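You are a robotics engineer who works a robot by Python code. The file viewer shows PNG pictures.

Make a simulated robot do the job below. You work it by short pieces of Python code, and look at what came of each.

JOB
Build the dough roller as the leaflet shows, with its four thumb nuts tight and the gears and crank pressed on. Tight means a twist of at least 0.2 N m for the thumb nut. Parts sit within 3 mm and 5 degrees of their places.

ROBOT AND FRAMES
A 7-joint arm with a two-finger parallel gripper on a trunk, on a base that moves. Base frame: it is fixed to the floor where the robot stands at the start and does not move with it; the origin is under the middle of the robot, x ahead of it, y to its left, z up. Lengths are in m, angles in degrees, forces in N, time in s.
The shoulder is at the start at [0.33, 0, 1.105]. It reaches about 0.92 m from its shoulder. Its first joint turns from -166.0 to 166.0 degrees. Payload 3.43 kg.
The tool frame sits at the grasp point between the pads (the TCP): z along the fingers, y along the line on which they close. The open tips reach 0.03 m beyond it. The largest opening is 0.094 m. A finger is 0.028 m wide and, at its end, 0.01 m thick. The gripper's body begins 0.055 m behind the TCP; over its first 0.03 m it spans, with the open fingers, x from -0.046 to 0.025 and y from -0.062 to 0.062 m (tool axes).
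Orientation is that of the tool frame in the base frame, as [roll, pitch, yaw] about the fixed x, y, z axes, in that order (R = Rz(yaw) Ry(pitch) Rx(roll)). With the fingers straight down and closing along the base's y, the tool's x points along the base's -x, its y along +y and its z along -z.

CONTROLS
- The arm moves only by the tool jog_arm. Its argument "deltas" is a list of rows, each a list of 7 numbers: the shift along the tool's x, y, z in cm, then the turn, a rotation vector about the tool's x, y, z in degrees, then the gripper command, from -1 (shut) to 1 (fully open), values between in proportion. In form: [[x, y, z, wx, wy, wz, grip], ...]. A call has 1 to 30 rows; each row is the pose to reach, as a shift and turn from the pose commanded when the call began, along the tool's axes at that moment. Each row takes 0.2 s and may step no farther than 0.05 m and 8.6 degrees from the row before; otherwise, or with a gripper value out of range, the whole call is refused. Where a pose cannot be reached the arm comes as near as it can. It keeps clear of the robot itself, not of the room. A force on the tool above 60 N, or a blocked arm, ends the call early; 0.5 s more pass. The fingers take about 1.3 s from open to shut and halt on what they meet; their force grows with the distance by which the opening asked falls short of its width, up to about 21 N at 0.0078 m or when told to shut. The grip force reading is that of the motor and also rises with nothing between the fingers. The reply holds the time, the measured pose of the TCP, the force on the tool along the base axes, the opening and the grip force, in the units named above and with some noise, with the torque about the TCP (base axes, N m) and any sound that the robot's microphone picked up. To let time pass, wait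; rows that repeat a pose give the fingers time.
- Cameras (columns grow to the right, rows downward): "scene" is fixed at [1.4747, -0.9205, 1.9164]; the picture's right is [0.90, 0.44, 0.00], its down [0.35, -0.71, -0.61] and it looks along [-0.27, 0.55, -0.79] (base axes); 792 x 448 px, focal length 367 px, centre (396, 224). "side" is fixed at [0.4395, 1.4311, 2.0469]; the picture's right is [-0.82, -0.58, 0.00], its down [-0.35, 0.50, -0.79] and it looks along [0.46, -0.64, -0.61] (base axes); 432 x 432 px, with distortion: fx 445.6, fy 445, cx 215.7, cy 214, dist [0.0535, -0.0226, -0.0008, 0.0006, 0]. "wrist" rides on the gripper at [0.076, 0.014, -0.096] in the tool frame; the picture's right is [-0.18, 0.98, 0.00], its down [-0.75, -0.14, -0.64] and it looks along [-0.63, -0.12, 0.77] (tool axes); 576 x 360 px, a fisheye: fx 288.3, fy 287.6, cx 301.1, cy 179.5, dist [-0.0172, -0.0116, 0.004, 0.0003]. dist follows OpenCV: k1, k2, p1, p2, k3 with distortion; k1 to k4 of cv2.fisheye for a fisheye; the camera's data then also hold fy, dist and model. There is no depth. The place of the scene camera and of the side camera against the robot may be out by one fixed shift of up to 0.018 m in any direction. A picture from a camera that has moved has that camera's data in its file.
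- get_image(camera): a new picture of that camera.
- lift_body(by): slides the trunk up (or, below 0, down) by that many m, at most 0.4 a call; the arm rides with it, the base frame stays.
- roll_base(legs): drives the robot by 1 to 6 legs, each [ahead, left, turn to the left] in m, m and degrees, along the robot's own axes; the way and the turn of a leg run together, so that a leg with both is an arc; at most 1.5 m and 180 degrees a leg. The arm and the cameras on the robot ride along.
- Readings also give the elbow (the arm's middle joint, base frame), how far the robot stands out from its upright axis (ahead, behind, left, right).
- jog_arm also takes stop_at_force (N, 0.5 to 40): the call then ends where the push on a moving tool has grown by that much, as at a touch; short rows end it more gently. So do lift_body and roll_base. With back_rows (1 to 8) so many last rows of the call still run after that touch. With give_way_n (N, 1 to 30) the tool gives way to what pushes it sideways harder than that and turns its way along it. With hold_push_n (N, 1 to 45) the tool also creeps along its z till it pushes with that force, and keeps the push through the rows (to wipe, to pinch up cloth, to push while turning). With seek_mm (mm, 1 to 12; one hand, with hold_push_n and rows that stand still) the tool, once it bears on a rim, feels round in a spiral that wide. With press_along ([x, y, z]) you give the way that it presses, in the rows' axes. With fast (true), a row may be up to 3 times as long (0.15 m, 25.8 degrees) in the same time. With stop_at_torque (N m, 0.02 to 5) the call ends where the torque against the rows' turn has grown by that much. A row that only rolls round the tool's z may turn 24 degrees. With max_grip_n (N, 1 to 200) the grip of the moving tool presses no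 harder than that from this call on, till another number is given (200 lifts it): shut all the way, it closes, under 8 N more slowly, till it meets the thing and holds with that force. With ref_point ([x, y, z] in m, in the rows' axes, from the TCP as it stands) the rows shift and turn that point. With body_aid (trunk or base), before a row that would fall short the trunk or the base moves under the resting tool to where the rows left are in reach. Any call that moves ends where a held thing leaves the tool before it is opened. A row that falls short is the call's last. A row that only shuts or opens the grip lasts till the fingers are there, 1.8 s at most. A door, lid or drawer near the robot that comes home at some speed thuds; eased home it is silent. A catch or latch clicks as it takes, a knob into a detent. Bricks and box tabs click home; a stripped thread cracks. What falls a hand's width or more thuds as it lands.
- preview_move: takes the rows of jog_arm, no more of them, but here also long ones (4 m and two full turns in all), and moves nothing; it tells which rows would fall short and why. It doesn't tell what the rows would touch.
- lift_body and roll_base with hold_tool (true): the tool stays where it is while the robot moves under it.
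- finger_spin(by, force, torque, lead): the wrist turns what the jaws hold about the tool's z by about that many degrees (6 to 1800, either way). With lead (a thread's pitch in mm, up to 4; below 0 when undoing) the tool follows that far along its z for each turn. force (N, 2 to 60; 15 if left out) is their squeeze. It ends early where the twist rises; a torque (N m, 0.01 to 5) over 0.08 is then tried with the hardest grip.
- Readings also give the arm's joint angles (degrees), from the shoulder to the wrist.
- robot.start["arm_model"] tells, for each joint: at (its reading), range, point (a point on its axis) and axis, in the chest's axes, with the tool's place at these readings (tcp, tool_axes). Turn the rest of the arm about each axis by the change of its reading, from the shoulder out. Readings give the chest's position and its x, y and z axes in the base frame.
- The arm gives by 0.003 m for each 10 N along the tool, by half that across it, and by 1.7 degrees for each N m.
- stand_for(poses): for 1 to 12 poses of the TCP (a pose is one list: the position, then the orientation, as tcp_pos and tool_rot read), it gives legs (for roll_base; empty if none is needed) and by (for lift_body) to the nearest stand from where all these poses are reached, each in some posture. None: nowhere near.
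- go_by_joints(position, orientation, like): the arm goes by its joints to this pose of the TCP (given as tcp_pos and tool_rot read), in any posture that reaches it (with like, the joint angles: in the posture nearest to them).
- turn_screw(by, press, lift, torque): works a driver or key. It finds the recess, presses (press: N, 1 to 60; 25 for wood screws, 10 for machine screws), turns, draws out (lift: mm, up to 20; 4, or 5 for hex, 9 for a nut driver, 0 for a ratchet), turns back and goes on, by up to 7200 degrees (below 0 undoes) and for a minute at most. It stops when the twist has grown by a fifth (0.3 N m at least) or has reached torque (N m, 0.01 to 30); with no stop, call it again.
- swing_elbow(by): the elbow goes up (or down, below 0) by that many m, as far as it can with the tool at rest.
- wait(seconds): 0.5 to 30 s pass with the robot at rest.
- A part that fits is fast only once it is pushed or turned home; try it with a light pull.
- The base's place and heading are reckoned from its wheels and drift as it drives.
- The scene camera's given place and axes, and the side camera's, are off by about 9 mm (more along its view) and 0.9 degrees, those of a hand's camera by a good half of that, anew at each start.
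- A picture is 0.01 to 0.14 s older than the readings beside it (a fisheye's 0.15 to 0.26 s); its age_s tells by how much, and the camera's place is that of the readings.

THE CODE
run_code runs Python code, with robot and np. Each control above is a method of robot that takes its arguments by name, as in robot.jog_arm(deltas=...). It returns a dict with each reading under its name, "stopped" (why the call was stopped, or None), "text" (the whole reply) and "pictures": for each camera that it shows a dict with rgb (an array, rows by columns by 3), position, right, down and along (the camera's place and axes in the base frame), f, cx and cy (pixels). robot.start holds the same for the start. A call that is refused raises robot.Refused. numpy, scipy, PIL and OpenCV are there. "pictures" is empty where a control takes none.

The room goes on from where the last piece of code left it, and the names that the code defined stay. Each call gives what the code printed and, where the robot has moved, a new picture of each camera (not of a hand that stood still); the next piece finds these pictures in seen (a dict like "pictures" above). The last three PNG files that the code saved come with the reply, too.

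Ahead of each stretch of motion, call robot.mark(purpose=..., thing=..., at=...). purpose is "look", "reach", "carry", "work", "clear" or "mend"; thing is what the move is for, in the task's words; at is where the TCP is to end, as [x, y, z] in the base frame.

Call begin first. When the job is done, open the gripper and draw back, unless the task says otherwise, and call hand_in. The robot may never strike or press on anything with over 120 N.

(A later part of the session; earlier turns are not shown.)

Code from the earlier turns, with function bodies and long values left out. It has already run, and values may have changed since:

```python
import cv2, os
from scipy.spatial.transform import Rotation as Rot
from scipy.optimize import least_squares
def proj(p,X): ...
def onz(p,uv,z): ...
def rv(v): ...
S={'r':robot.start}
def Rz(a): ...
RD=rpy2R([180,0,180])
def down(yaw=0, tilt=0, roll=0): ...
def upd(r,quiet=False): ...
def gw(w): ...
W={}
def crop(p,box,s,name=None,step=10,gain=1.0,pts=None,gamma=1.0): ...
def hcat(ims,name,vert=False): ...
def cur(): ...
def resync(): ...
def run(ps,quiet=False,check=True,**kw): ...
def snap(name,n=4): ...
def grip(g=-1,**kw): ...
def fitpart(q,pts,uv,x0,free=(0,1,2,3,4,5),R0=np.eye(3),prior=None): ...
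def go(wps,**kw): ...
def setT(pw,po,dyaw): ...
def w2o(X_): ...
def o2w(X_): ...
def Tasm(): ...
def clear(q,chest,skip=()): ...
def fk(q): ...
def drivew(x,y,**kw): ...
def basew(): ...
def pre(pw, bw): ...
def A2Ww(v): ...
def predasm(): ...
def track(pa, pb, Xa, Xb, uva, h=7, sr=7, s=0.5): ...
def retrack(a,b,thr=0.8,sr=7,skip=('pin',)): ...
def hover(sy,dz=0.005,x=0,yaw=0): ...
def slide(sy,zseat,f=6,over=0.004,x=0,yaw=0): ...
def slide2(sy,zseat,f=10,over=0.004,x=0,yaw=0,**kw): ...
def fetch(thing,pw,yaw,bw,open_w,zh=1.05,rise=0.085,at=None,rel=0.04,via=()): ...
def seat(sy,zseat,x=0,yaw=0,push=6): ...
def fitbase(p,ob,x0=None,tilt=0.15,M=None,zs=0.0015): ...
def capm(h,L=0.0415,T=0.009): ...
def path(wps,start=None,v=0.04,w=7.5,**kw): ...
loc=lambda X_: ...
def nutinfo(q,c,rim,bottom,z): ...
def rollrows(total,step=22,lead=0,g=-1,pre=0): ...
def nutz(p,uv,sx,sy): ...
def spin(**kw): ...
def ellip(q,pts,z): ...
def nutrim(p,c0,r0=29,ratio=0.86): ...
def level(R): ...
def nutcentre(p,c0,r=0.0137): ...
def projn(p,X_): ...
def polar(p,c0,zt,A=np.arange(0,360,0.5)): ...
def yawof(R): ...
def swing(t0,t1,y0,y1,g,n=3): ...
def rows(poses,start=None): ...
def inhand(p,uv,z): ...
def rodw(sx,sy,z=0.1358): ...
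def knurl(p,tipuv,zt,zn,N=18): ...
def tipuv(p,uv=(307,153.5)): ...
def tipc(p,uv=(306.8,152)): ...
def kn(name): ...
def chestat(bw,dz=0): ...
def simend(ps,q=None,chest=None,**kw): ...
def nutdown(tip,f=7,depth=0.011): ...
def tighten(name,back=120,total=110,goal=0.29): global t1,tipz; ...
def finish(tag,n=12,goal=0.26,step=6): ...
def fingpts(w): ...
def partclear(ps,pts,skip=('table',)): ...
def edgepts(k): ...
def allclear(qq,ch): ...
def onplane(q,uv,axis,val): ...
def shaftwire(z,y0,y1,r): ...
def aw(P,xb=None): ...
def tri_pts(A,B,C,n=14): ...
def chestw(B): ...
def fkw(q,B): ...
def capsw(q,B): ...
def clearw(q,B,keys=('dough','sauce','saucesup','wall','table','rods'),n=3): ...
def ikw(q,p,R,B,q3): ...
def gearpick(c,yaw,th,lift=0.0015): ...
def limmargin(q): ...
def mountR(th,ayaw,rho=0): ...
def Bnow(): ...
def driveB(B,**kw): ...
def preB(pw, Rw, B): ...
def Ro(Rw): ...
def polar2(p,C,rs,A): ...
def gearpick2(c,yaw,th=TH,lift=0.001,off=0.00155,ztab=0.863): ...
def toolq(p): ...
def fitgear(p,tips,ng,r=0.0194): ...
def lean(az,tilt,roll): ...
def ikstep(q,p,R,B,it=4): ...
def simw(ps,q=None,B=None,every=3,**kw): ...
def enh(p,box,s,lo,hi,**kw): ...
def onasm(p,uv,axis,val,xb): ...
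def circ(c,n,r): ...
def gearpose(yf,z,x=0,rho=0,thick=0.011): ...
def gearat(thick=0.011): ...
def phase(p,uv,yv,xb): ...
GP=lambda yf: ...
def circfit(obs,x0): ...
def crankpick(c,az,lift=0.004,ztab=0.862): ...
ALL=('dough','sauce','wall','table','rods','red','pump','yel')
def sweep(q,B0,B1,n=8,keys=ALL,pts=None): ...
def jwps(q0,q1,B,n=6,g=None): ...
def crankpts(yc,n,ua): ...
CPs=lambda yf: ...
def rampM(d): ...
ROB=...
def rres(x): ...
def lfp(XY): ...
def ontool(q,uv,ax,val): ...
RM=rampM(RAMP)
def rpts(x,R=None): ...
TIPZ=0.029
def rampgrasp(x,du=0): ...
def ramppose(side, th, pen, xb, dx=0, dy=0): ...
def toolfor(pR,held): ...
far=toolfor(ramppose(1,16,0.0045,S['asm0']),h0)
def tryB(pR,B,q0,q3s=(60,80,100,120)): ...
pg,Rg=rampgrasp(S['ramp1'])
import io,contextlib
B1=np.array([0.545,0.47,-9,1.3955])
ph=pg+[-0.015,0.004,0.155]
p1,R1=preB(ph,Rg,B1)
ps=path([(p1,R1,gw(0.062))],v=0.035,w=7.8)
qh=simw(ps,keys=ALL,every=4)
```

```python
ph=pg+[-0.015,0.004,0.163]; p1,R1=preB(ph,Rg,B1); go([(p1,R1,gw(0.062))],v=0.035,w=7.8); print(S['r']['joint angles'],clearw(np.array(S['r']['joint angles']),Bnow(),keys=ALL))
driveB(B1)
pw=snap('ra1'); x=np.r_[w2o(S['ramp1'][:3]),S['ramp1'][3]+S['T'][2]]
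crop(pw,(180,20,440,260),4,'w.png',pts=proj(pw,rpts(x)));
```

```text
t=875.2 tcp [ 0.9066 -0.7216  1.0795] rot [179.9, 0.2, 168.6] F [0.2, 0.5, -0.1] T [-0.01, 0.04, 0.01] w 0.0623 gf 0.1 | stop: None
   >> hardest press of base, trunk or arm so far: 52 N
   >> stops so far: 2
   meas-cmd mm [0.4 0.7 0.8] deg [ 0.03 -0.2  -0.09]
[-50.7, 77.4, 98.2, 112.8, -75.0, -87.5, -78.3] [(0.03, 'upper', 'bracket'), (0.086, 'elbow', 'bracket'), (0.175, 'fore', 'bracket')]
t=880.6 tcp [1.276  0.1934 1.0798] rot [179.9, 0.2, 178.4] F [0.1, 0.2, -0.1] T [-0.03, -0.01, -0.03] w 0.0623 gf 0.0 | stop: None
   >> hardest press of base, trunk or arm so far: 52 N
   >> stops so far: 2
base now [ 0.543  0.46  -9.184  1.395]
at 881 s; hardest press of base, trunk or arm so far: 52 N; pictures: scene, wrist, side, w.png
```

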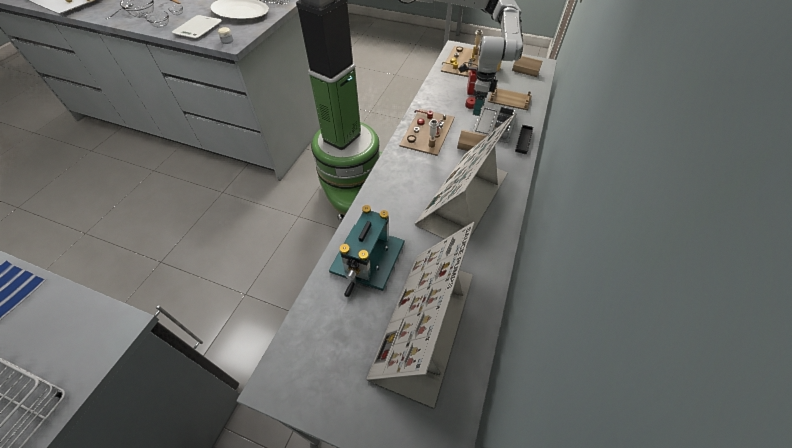

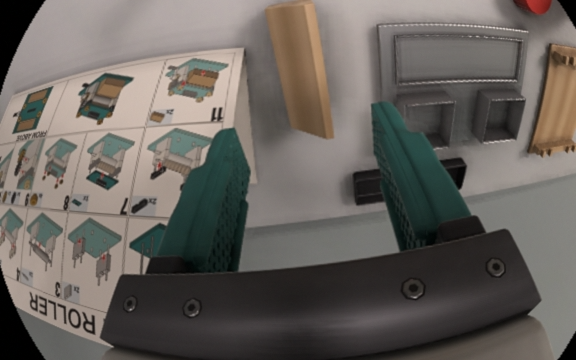

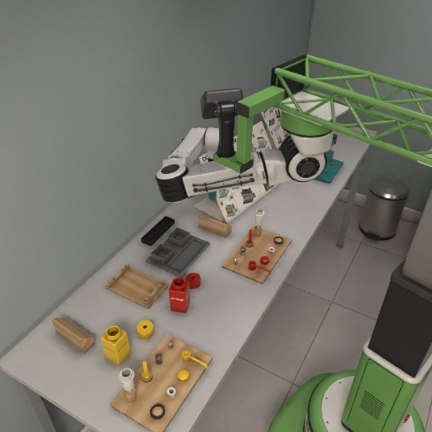

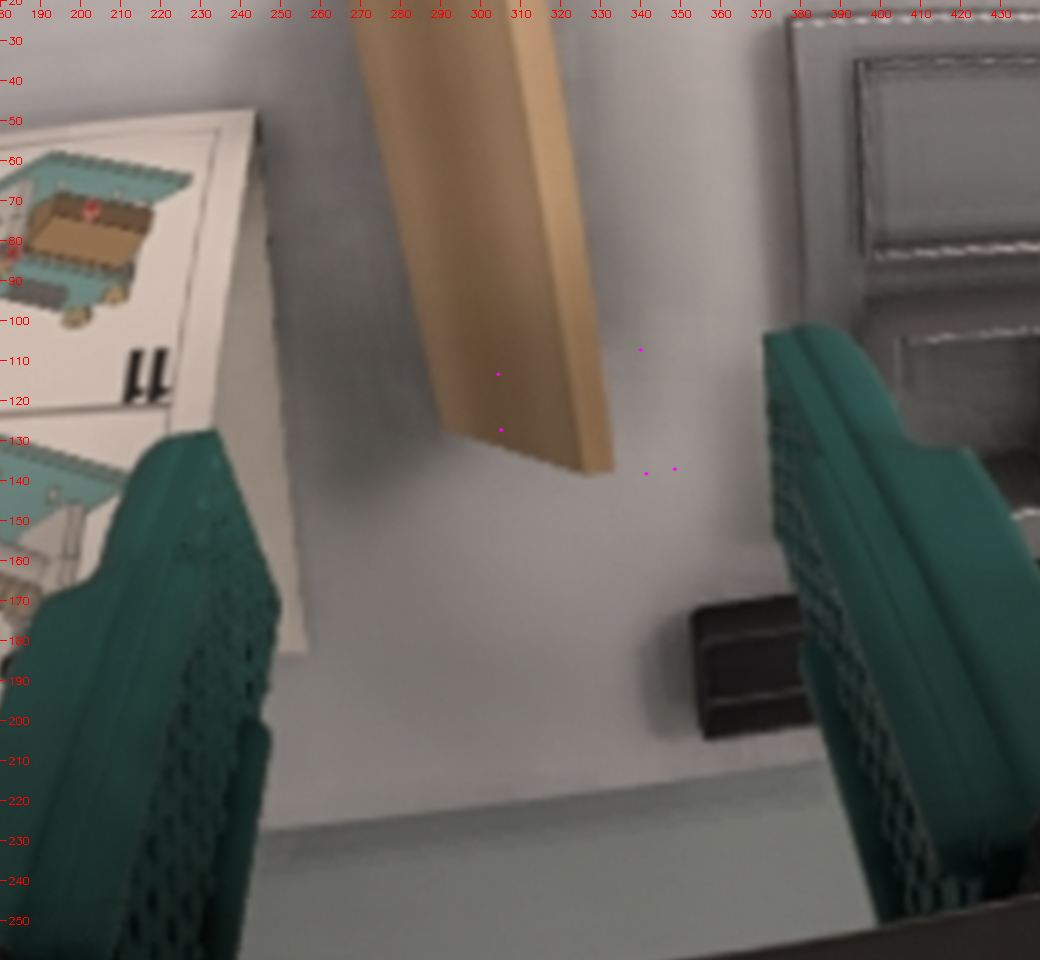

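```python
hcat([crop(pw,(255,0,335,45),10,step=5),crop(pw,(275,105,345,150),10,step=5)],'w.png')
hcat([crop(pw,(135,45,245,130),8,step=0)[::-1,::-1],crop(pw,(60,55,160,140),8,step=0)[::-1,::-1]],'lf.png');
```

```text
at 881 s; hardest press of base, trunk or arm so far: 52 N; pictures: w.png, lf.png
```

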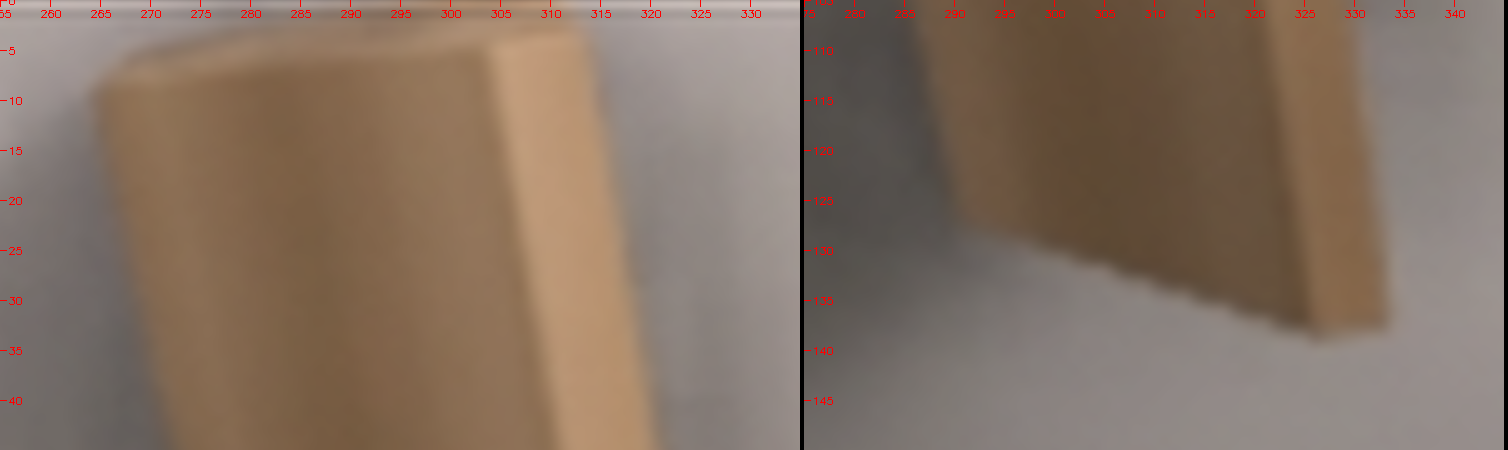

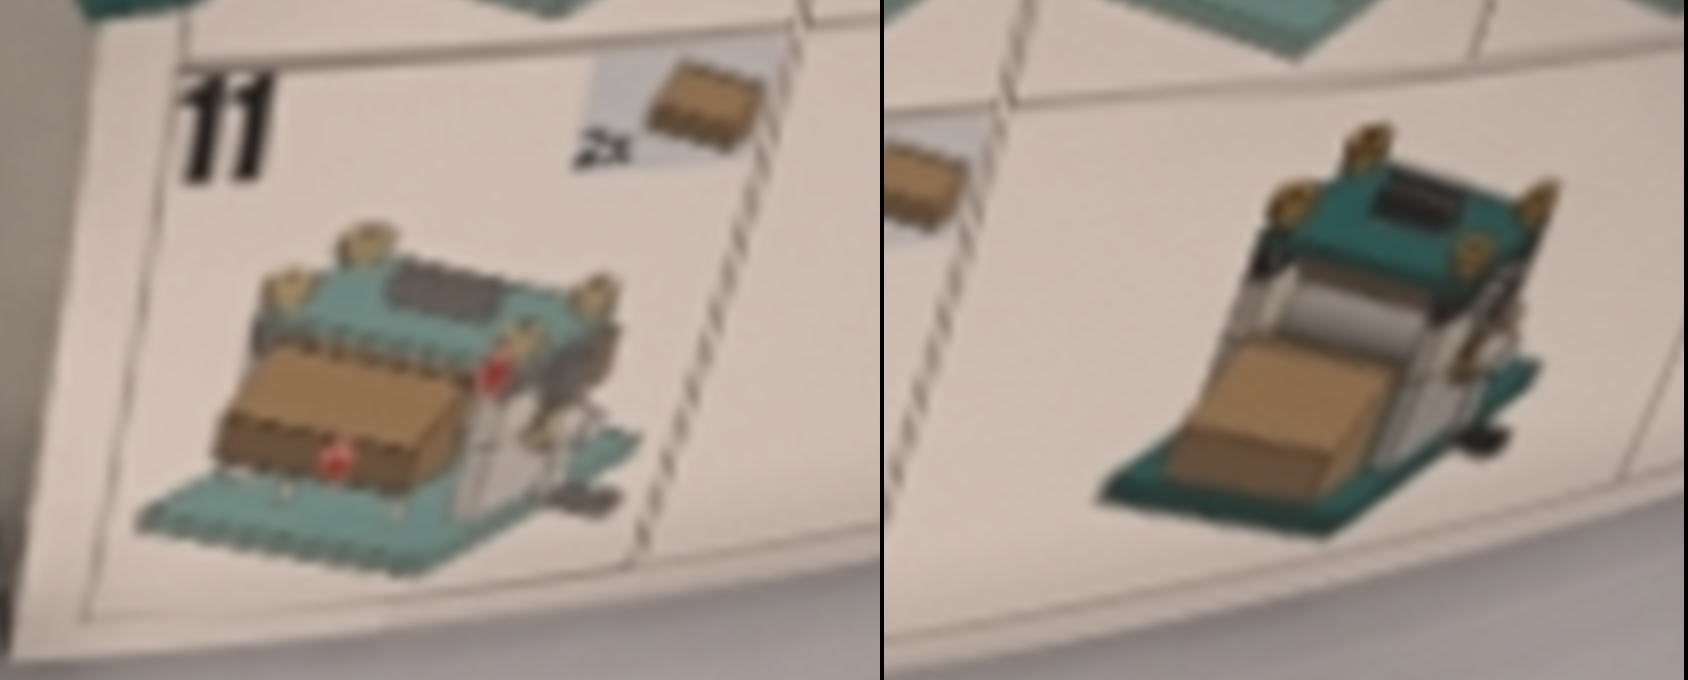

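```python
def fitramp(p,ob,x0,zs=0.001,tilt=0.05):
    xx,R,e=fitpart(p,[RM[k] for k in ob],list(ob.values()),np.r_[x0[:3],0,0,x0[3]],prior=[1,1,zs,tilt,tilt,100]); print(xx.round(4),e[:-6].round(1)); return np.r_[xx[:3],xx[5]]
ob=dict(ntl=(264.2,8.7),nsi=(303.8,4.5),nth=(313.3,3),ftl=(290.3,127.3),fsi=(326.2,139.2),fth=(333.6,138))
x1=fitramp(pw,ob,x); x1b=fitramp(pw,ob,x,zs=1)
ROB.append(('ra1',1,ob))
cr=onz(pw,[(244,47.5)],0.866); print(cr,Rz(-x1[3])@(cr-x1[:3]))
print(cur()[0])
```

```text
[ 1.2905  0.1889  0.8624 -0.0107  0.0015 -2.7037] [ 0.1 -0.3  0.2 -0.  -0.3  0.1  0.6  0.2 -0.2 -0.1 -0.3  0.1]
[ 1.2904  0.1889  0.8624 -0.0105  0.0027 -2.7037] [ 0.1 -0.3  0.2 -0.1 -0.3  0.1  0.6  0.2 -0.2 -0.1 -0.3  0.1]
[1.2622 0.1349 0.866 ] [-0.0256 -0.0553  0.0036]
[1.2764 0.1937 1.0799]
at 881 s; hardest press of base, trunk or arm so far: 52 N; pictures: none, as the robot has not moved
```

```python
B0_=0.024
pg,Rg=rampgrasp(x1); robot.mark(purpose='reach',thing='first ramp',at=[float(v) for v in pg])
ps=path([(pg+[0,0,0.075],Rg,gw(0.058)),(pg,Rg,gw(0.058))],v=0.03,blend=0.03)
simw(ps,keys=ALL,every=3)
run(ps)
pw=snap('ra1g'); crop(pw,(160,0,460,290),3.5,'w.png',pts=proj(pw,rpts(x1)));
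```

```text
0 [1.24  0.291 1.064] [-49.  76.  99. 111. -73. -86. -78.] e0.000 (0.037, 'upper', 'bracket')
3 [1.251 0.289 0.977] [-48.  70. 106. 102. -66. -79. -73.] e0.000 (0.046, 'body', 'dough')
6 [1.252 0.289 0.915] [-47.  65. 110.  95. -62. -74. -70.] e0.000 (0.015, 'body', 'dough')
worst (0.015, 'body', 'dough')
t=882.9 tcp [1.2917 0.1914 0.9152] rot [179.8, 0.0, 177.4] F [0.1, 0.2, 0.3] T [-0.02, 0.01, 0.0] w 0.0584 gf 0.1 | stop: None
   >> hardest press of base, trunk or arm so far: 52 N
   >> stops so far: 2
   meas-cmd mm [ 0.8  2.2 -0.2] deg [0.17 0.04 0.18]
at 883 s; hardest press of base, trunk or arm so far: 52 N; pictures: scene, wrist, side, w.png
```

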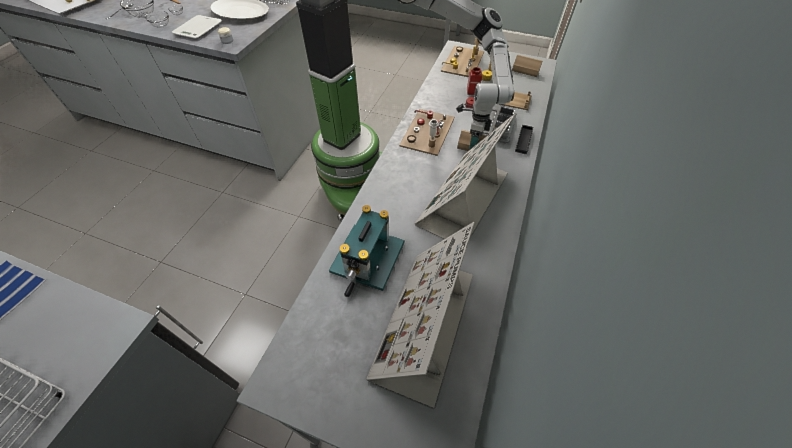

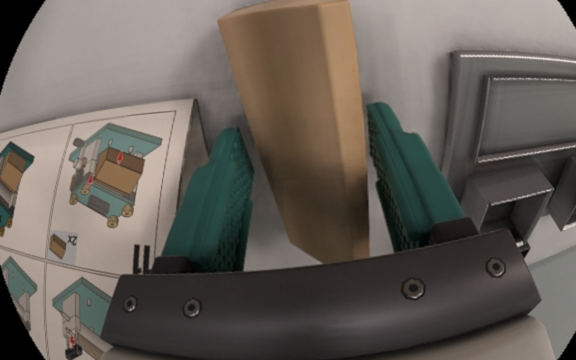

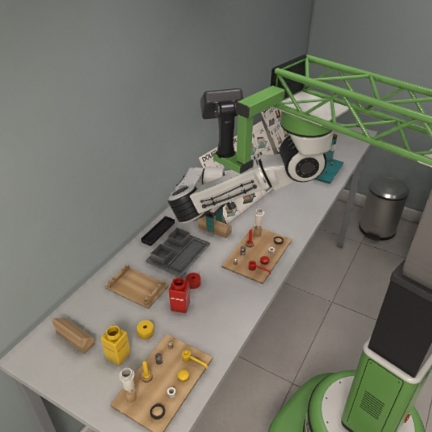

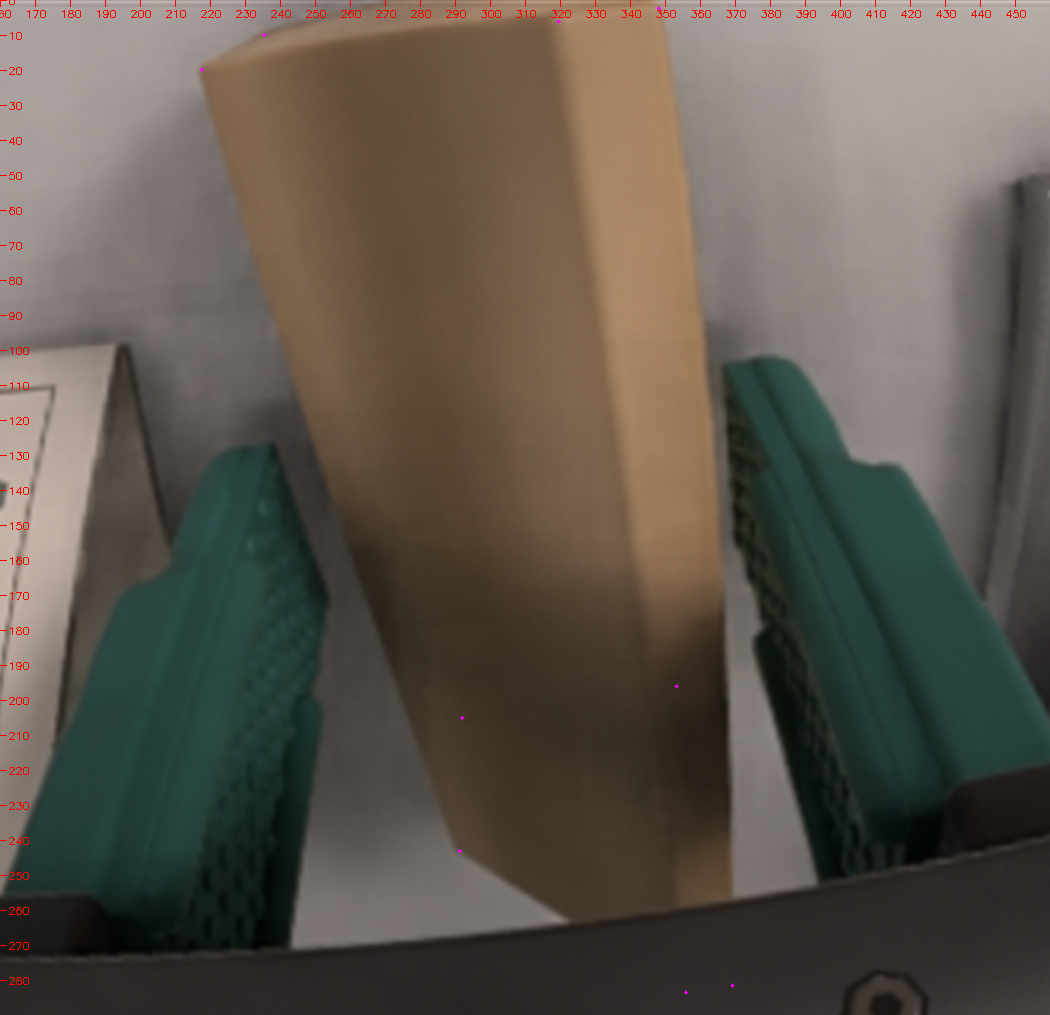

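```python
grip(-1)
pw=snap('ra1c'); hcat([crop(pw,(200,0,380,60),6,pts=proj(pw,rpts(x1))),crop(pw,(220,90,400,280),5,pts=proj(pw,rpts(x1)))],'w.png',vert=True);
```

```text
t=884.3 tcp [1.2915 0.1914 0.9166] rot [-179.6, 0.0, 177.5] F [-0.2, -1.9, 1.8] T [-0.15, 0.03, 0.04] w 0.0452 gf 19.4 | stop: None
   >> mean force: [-0.2, -0.86, 0.81]
   >> hardest press of base, trunk or arm so far: 52 N
   >> stops so far: 2
   meas-cmd mm [0.8 2.9 1. ] deg [-0.41  0.05  0.21]
at 884 s; hardest press of base, trunk or arm so far: 52 N; pictures: scene, wrist, side, w.png
```

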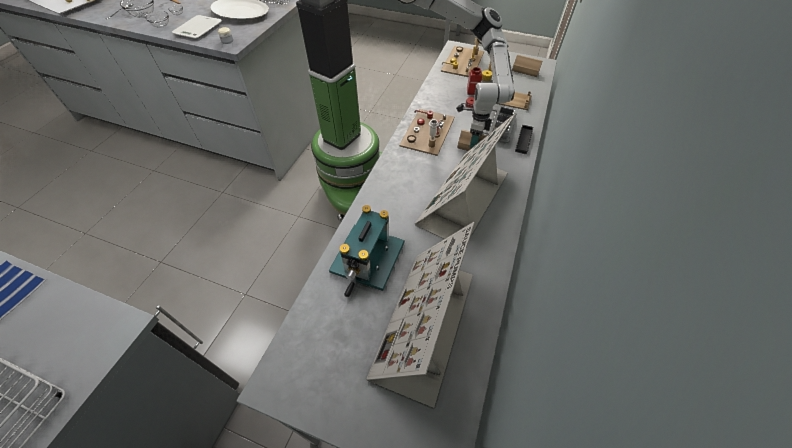

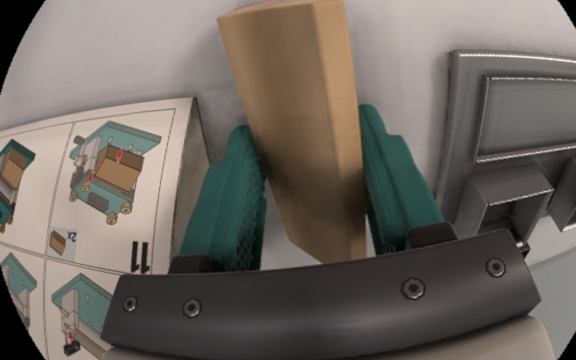

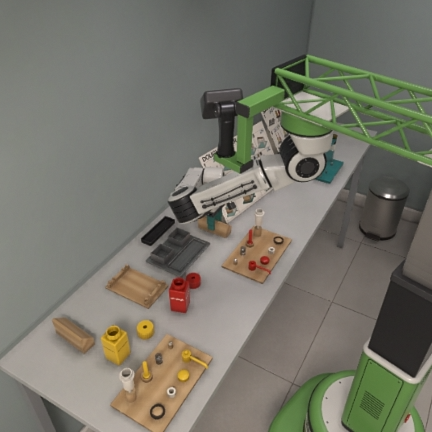

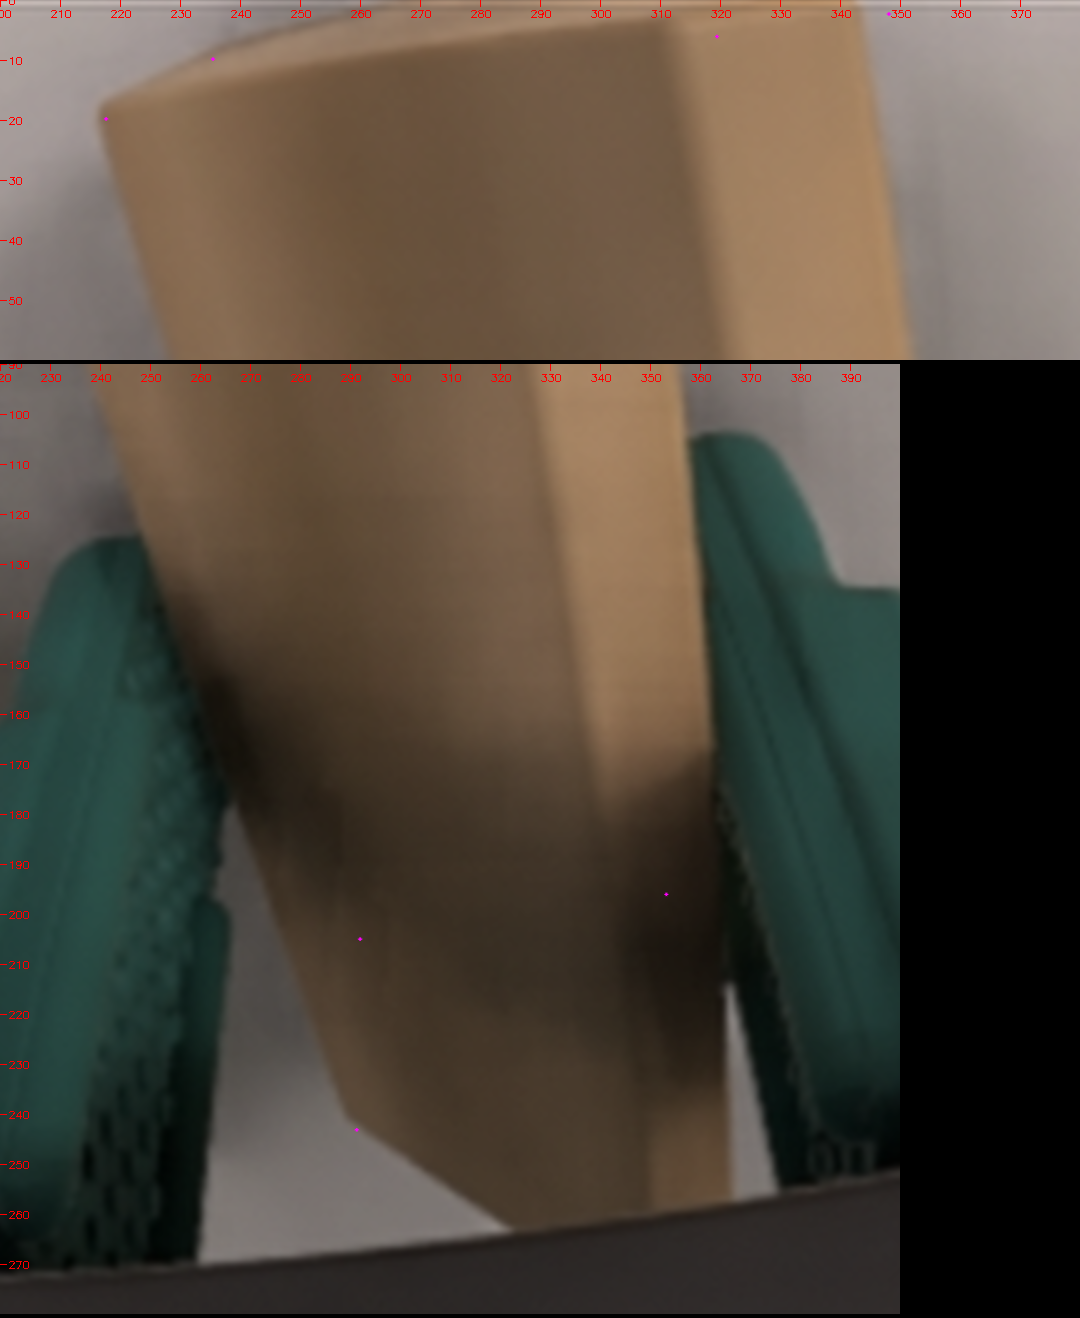

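```python
setT(S['ramp1'][:3],x1[:3],x1[3]-S['ramp1'][3]) if False else None
print(S['T'],o2w(x1[:3]),x1[3]-S['T'][2])
Told=S['T']; setT(S['ramp1'][:3],x1[:3],x1[3]-5.5); print(Bnow())
h0=(RD.T@np.array([0,0,-(B0_+TIPZ)]),RD.T)
rp=np.array([[u,v,z] for u in np.linspace(-.066,.066,9) for v,z in((-.0215,0),(.0215,0),(0,0),(-.0215,.033),(.0215,.067),(.0215,.033))])@h0[1].T+h0[0]
Bf=np.array([0.545,-0.20,-9,1.3955])
# hover: over the far side, outside the plate
hv=toolfor(ramppose(1,10,-0.135,S['asm0'],dx=0.012),h0); print(hv[0])
p1,R1=preB(hv[0],hv[1],Bf); print(o2w(p1))
p0,R0=cur(); ps=path([(p0+[-0.004,0.004,0.085],R0,-1),(p0+[-0.035,0.012,0.165],Rz(12)@R0,-1),(p1,R1,-1)],v=0.03,w=7.5,blend=0.04); print(len(ps))
qh=simw(ps,keys=ALL,every=2); print(partclear(ps,rp))
sweep(qh,Bnow(),Bf,pts=rp,n=10)
```

```text
(array([ 1.1092, -0.3629,  0.8802]), array([ 1.0694, -0.4403,  0.8776]), np.float64(-7.016076101756759)) [1.2518 0.2886 0.8624] 4.312367685376618
[ 0.5409  0.4589 -7.9963  1.3951]
[ 1.1956 -0.3558  1.0791]
[1.1941 0.3145 1.0791]
22
0 [1.252 0.303 0.931] [-48.  65. 109.  97. -62. -77. -71.] e0.000 (0.027, 'body', 'dough')
2 [1.248 0.305 0.988] [-49.  70. 105. 104. -66. -81. -74.] e0.000 (0.058, 'body', 'dough')
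4 [1.232 0.307 1.042] [-50.  73. 101. 111. -70. -87. -83.] e0.000 (0.046, 'upper', 'bracket')
6 [1.217 0.309 1.072] [ -51.   73.   97.  115.  -73.  -92. -101.] e0.000 (0.044, 'upper', 'bracket')
8 [1.213 0.31  1.076] [ -51.   73.   97.  115.  -74.  -93. -108.] e0.000 (0.044, 'upper', 'bracket')
10 [1.21  0.311 1.079] [ -51.   73.   96.  115.  -75.  -94. -116.] e0.000 (0.045, 'upper', 'bracket')
12 [1.207 0.311 1.08 ] [ -51.   72.   96.  115.  -75.  -95. -125.] e0.000 (0.047, 'upper', 'bracket')
14 [1.203 0.312 1.08 ] [ -51.   71.   96.  115.  -76.  -96. -135.] e0.000 (0.049, 'upper', 'bracket')
16 [1.2   0.313 1.079] [ -52.   70.   95.  114.  -77.  -97. -145.] e0.000 (0.051, 'upper', 'bracket')
18 [1.197 0.314 1.079] [ -52.   69.   95.  114.  -78.  -97. -155.] e0.000 (0.054, 'upper', 'bracket')
20 [1.195 0.314 1.079] [ -53.   69.   95.  114.  -78.  -97. -164.] e0.000 (0.055, 'upper', 'bracket')
21 [1.194 0.314 1.079] [ -53.   68.   94.  114.  -78.  -97. -166.] e0.000 (0.056, 'upper', 'bracket')
worst (0.027, 'body', 'dough')
[((0.033, 0), 'dough'), ((0.059, 13), 'pump'), ((0.204, 0), 'wall')]
[ 0.54  0.46 -8.  ] [1.194 0.314 1.079] (0.056, 'upper', 'bracket') (0.072, 'pump')
[ 0.54  0.39 -8.1 ] [1.195 0.247 1.079] (0.056, 'upper', 'bracket') (0.067, 'pump')
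[ 0.54  0.33 -8.2 ] [1.195 0.18  1.079] (0.056, 'upper', 'bracket') (0.062, 'pump')
[ 0.54  0.26 -8.3 ] [1.196 0.113 1.079] (0.056, 'upper', 'bracket') (0.075, 'dough')
[ 0.54  0.2  -8.4 ] [1.196 0.046 1.079] (0.056, 'upper', 'bracket') (0.07, 'dough')
[ 0.54  0.13 -8.5 ] [ 1.196 -0.021  1.079] (0.056, 'upper', 'bracket') (0.065, 'dough')
[ 0.54  0.06 -8.6 ] [ 1.196 -0.088  1.079] (0.056, 'upper', 'bracket') (0.06, 'dough')
[ 0.54 -0.   -8.7 ] [ 1.196 -0.155  1.079] (0.056, 'upper', 'bracket') (0.062, 'dough')
[ 0.55 -0.07 -8.8 ] [ 1.196 -0.222  1.079] (0.056, 'upper', 'bracket') (0.037, 'rods')
[ 0.55 -0.13 -8.9 ] [ 1.196 -0.289  1.079] (0.056, 'upper', 'bracket') (0.032, 'rods')
[ 0.55 -0.2  -9.  ] [ 1.196 -0.356  1.079] (0.056, 'upper', 'bracket') (0.029, 'rods')
at 884 s; hardest press of base, trunk or arm so far: 52 N; pictures: none, as the robot has not moved
```

```python
Bf=np.array([0.545,-0.29,-8,1.3955])
hv=toolfor(ramppose(1,10,-0.135,S['asm0'],dx=0.010,dy=-0.04),h0); print(hv[0])
p1,R1=preB(hv[0],hv[1],Bf); print(o2w(p1))
p0,R0=cur(); ps=path([(p0+[-0.004,0.004,0.085],R0,-1),(p0+[-0.03,0.025,0.16],Rz(20)@R0,-1),(p1,R1,-1)],v=0.03,w=7.5,blend=0.04); print(len(ps))
qh=simw(ps,keys=ALL,every=4); print(partclear(ps,rp))
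robot.mark(purpose='carry',thing='first ramp',at=[float(v) for v in w2o(far[0])])
run(ps); print(S['r']['joint angles'])
pw=snap('ra1h'); hcat([crop(pw,(200,0,380,60),6,pts=proj(toolq(pw),np.array(list(RM.values()))@h0[1].T+h0[0])),crop(pw,(220,90,400,280),5,pts=proj(toolq(pw),np.array(list(RM.values()))@h0[1].T+h0[0]))],'w.png',vert=True);
```

```text
[ 1.197  -0.3958  1.079 ]
[1.1929 0.3531 1.079 ]
23
0 [1.252 0.303 0.931] [-48.  65. 109.  97. -62. -77. -71.] e0.000 (0.027, 'body', 'dough')
4 [1.237 0.312 1.029] [-51.  72. 102. 110. -69. -86. -83.] e0.000 (0.049, 'upper', 'bracket')
8 [1.217 0.327 1.07 ] [ -54.   73.   97.  115.  -73.  -92. -107.] e0.000 (0.043, 'upper', 'bracket')
12 [1.21  0.334 1.076] [ -55.   72.   97.  116.  -74.  -94. -122.] e0.000 (0.043, 'upper', 'bracket')
16 [1.202 0.342 1.078] [ -57.   71.   96.  116.  -76.  -96. -139.] e0.000 (0.045, 'upper', 'bracket')
20 [1.195 0.351 1.079] [ -59.   70.   96.  116.  -78.  -97. -156.] e0.000 (0.047, 'upper', 'bracket')
22 [1.193 0.353 1.079] [ -60.   70.   96.  116.  -79.  -97. -160.] e0.000 (0.047, 'upper', 'bracket')
worst (0.027, 'body', 'dough')
[((0.033, 0), 'dough'), ((0.072, 12), 'pump'), ((0.204, 0), 'wall')]
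t=889.2 tcp [1.2394 0.2507 1.0786] rot [169.9, 0.2, -93.3] F [0.3, 0.1, -2.6] T [0.01, -0.01, 0.0] w 0.0441 gf 18.2 | stop: None
   >> hardest press of base, trunk or arm so far: 52 N
   >> stops so far: 2
   meas-cmd mm [2.  1.6 0.2] deg [ 0.11  0.12 -0.  ]
[-61.6, 67.1, 94.3, 115.9, -77.0, -100.2, -158.6]
at 889 s; hardest press of base, trunk or arm so far: 52 N; pictures: scene, wrist, side, w.png
```

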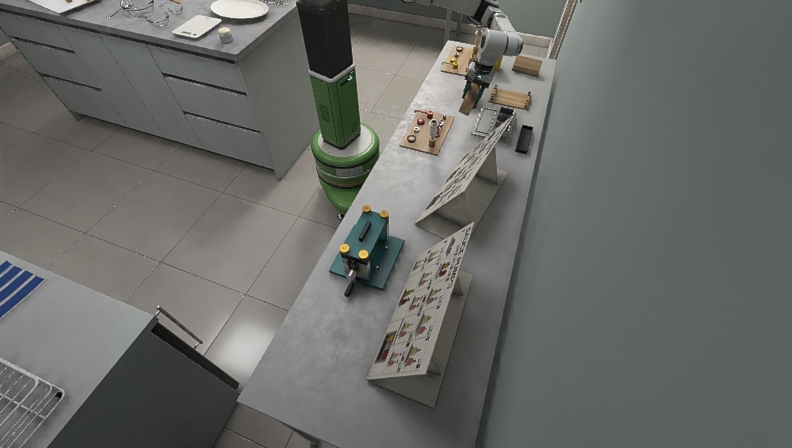

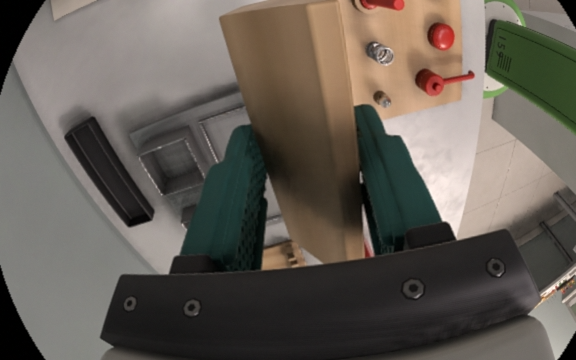

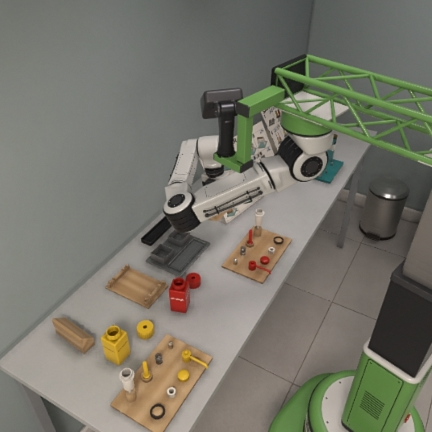

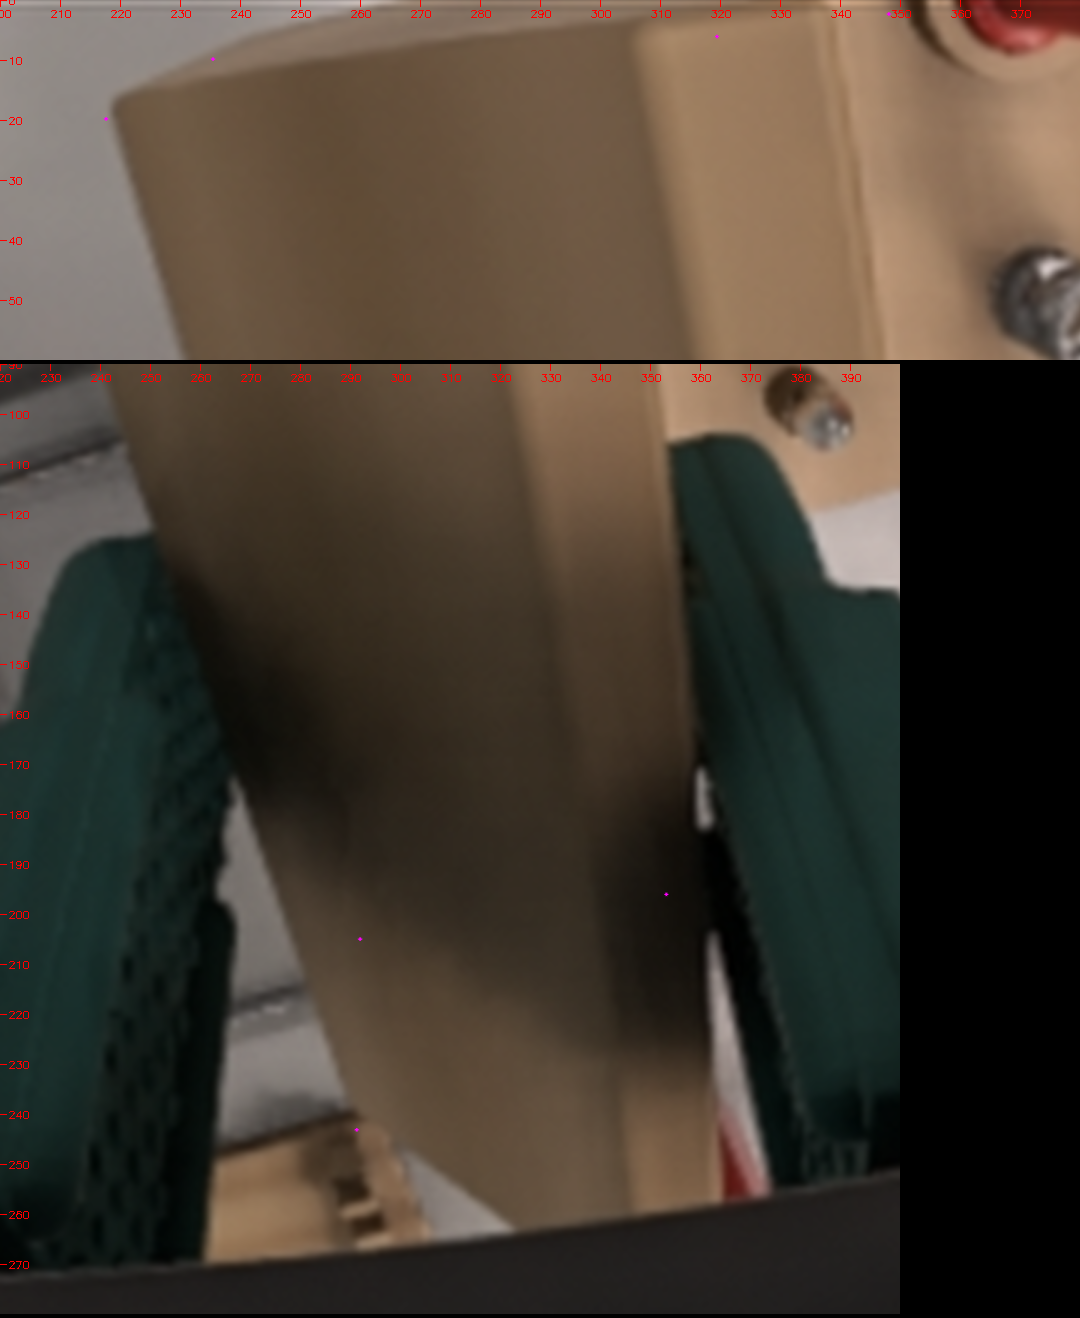

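```python
from scipy.ndimage import map_coordinates
def edgepts(p,X0,X1,n=30,rng=6,sgn=0,ok=None,ch=None,thr=1.5):
    # image edge points near the projected model edge X0-X1
    im=cv2.GaussianBlur(p['rgb'].astype(np.float32),(0,0),0.7); out=[]
    for f in np.linspace(0.03,0.97,n):
        X_=X0+(X1-X0)*f; u=proj(p,X_); d=proj(p,X_+(X1-X0)*1e-3)-u; d/=np.linalg.norm(d); nr=np.array([-d[1],d[0]])
        if not(3<u[0]<572 and 3.5<u[1]<356) or (ok and not ok(u)): continue
        s=np.arange(-rng,rng+.01,.25); pr=np.array([np.mean([map_coordinates(im[...,c],[u[1]+s*nr[1]+k*d[1],u[0]+s*nr[0]+k*d[0]],order=1) for k in(-1,0,1)],0) for c in range(3)])
        g=np.linalg.norm(np.gradient(pr,.25,axis=1),axis=0); i=np.argmax(g)
        if 1<i<len(s)-2 and g[i]>thr:
            w=np.clip(g-0.6*g[i],0,None)*(np.abs(s-s[i])<1.6); out.append((f,u+nr*(w@s/w.sum())))
    return out
def edgefit(p,edges,pos,R,free=(0,1,2,3,4,5),prior=None,rngs=(6,3,2),ok=None,dims=None):
    pos=np.array(pos,float); p00,R00=pos.copy(),R.copy(); x=np.zeros(6); free=list(free)
    for rng in rngs:
        Pp,Rr=p00+x[:3],rv(np.radians(x[3:]))@R00
        E=[(a,b,edgepts(p,Pp+Rr@a,Pp+Rr@b,n=n,rng=rng,ok=ok)) for a,b,n in edges]
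        A_=np.array([a+(b-a)*f for a,b,e in E for f,u in e]); D_=np.array([(b-a) for a,b,e in E for f,u in e]); U=np.array([u for a,b,e in E for f,u in e])
        def f(y):
            z=x.copy(); z[free]=y; Pp,Rr=p00+z[:3],rv(np.radians(z[3:]))@R00; u=proj(p,Pp+A_@Rr.T); d=proj(p,Pp+(A_+D_*1e-3)@Rr.T)-u; d/=np.linalg.norm(d,axis=1)[:,None]
            r=(U-u)[:,0]*-d[:,1]+(U-u)[:,1]*d[:,0]
            return r if prior is None else np.r_[r,(z/np.array(prior))[free]]
        s=least_squares(f,x[free],x_scale=np.array([1e-3]*3+[1]*3)[free],loss='soft_l1',f_scale=0.4); x[free]=s.x
    i=0; rs=[]
    for a,b,e in E: rs.append((len(e),round(float(np.median(s.fun[i:i+len(e)])),2) if e else None)); i+=len(e)
    print('rms %.2f'%np.std(s.fun[:len(U)]),rs)
    return p00+x[:3],rv(np.radians(x[3:]))@R00,U
REDG=lambda M:[(M['ntl'],M['ftl'],40),(M['nsi'],M['fsi'],40),(M['nth'],M['fth'],40),(M['ntl'],M['nsi'],14),(M['ftl'],M['fsi'],10),(M['ntl'],M['nbl'],4)][:5]
okh=lambda u: u[1]<268-(u[0]-240)*0.1-2
def heldfit(name,ob,h=None):
    q=toolq(W[name]); h=h or h0
    xx,R,e=fitpart(q,[RM[k] for k in ob],list(ob.values()),np.r_[h[0],0,0,0],R0=h[1],prior=[.002,.005,.002,10,1,1])
    pos,R,U=edgefit(q,REDG(RM),xx[:3],R,rngs=(3,2,2),ok=okh,prior=[.005,.005,.003,10,2,2])
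    print(name,(pos*1000).round(1),np.degrees(Rot.from_matrix(R@RD).as_rotvec()).round(2)); return (pos,R),U
hg,U=heldfit('ra1g',dict(ntl=(217,19),nsi=(317,3.5),ftl=(290,243)))
hc,U=heldfit('ra1c',dict(ntl=(216,17.7),nsi=(310,3.5),ftl=(289,241)))
hh,U=heldfit('ra1h',dict(ntl=(218,16.5),nsi=(305,4),ftl=(291,240)))
crop(pw,(190,0,400,280),4,'w.png',pts=U);
```

```text
rms 0.38 [(40, -0.01), (26, 0.07), (29, 0.02), (13, 0.1), (0, None)]
ra1g [ 0.9  2.4 47.2] [-2.77 -0.11  0.07]
rms 0.53 [(39, 0.04), (28, 0.22), (16, -0.48), (12, 0.09), (4, -1.5)]
ra1c [ 1.2  1.1 51.2] [-2.56  0.01 -0.07]
rms 0.42 [(40, -0.0), (27, 0.11), (28, -0.07), (13, 0.1), (1, -1.27)]
ra1h [ 1.6  5.2 47. ] [-7.07 -0.21 -0.06]
at 889 s; hardest press of base, trunk or arm so far: 52 N; pictures: w.png
```

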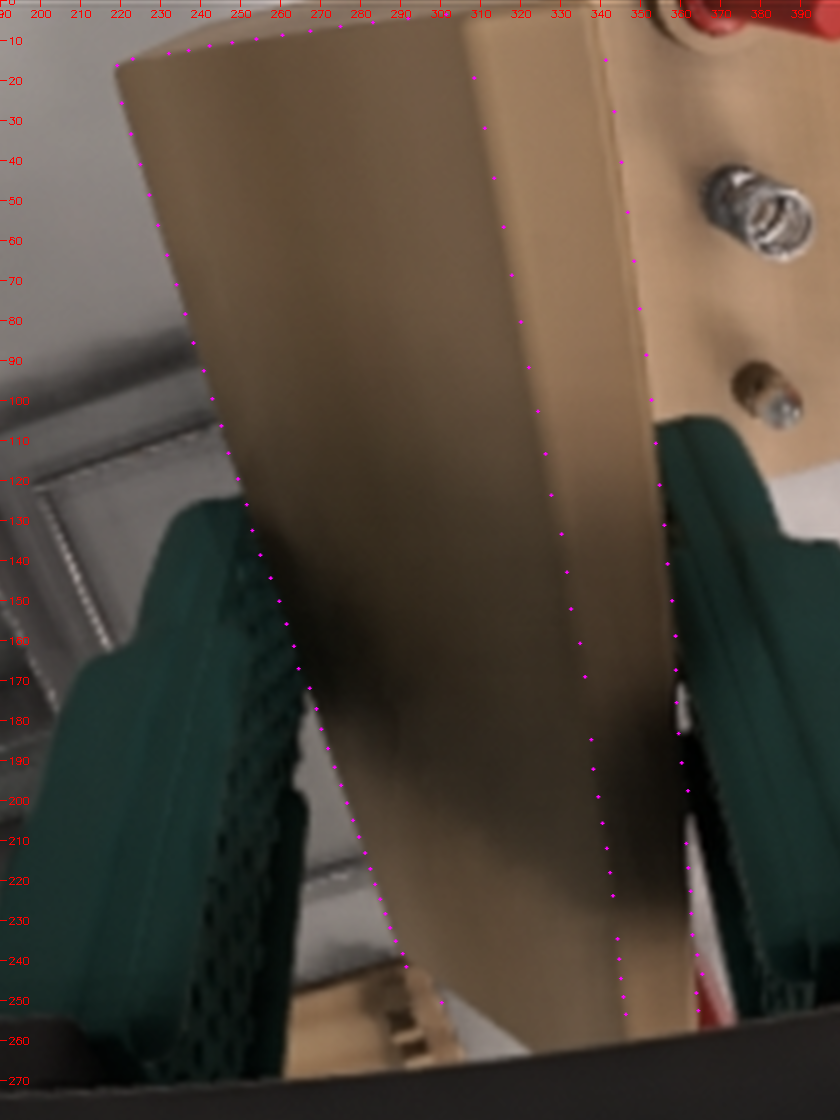

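```python
hcat([crop(W['ra1g'],(205,0,375,50),8,step=5),enh(W['ra1g'],(270,200,385,270),8,30,150,step=5),crop(W['ra1g'],(300,60,385,110),8,step=5,gain=1.3)],'w.png',vert=True);
def prof(p,v,u0,u1): return np.round(p['rgb'][v-2:v+3,u0:u1].astype(float).mean((0,2))).astype(int)
for n in('ra1g','ra1c','ra1h'): print(n,prof(W[n],40,305,365))
```

```text
ra1g [ 91  91  92  92  92  92  93  93  93  94  94  94  94  94  93  94  94  98 104 111 116 122 127 131 132 132 133 133 133 133 134 134 134 134 134 134 134 134 133
 133 133 134 134 134 133 133 133 134 134 129 129 130 133 133 134 135 134 136 138 138]
ra1c [ 91  92  91  92  92  92  92  92  92  91  92  93  98 105 111 117 123 126 128 128 129 129 130 130 130 131 131 131 132 132 133 133 133 133 133 134 133 134 134
 133 133 134 137 135 131 130 133 133 131 130 130 130 132 134 136 136 137 139 140 140]
ra1h [ 88  88  88  87  86  85  86  94 104 110 116 120 125 127 127 126 125 125 124 124 123 123 123 123 122 122 121 121 121 121 121 120 120 119 118 117 118 127 124
 123 133 149 150 147 146 145 143 140 138 136 133 129 124 120 116 111 108 106 104 103]
at 889 s; hardest press of base, trunk or arm so far: 52 N; pictures: w.png
```

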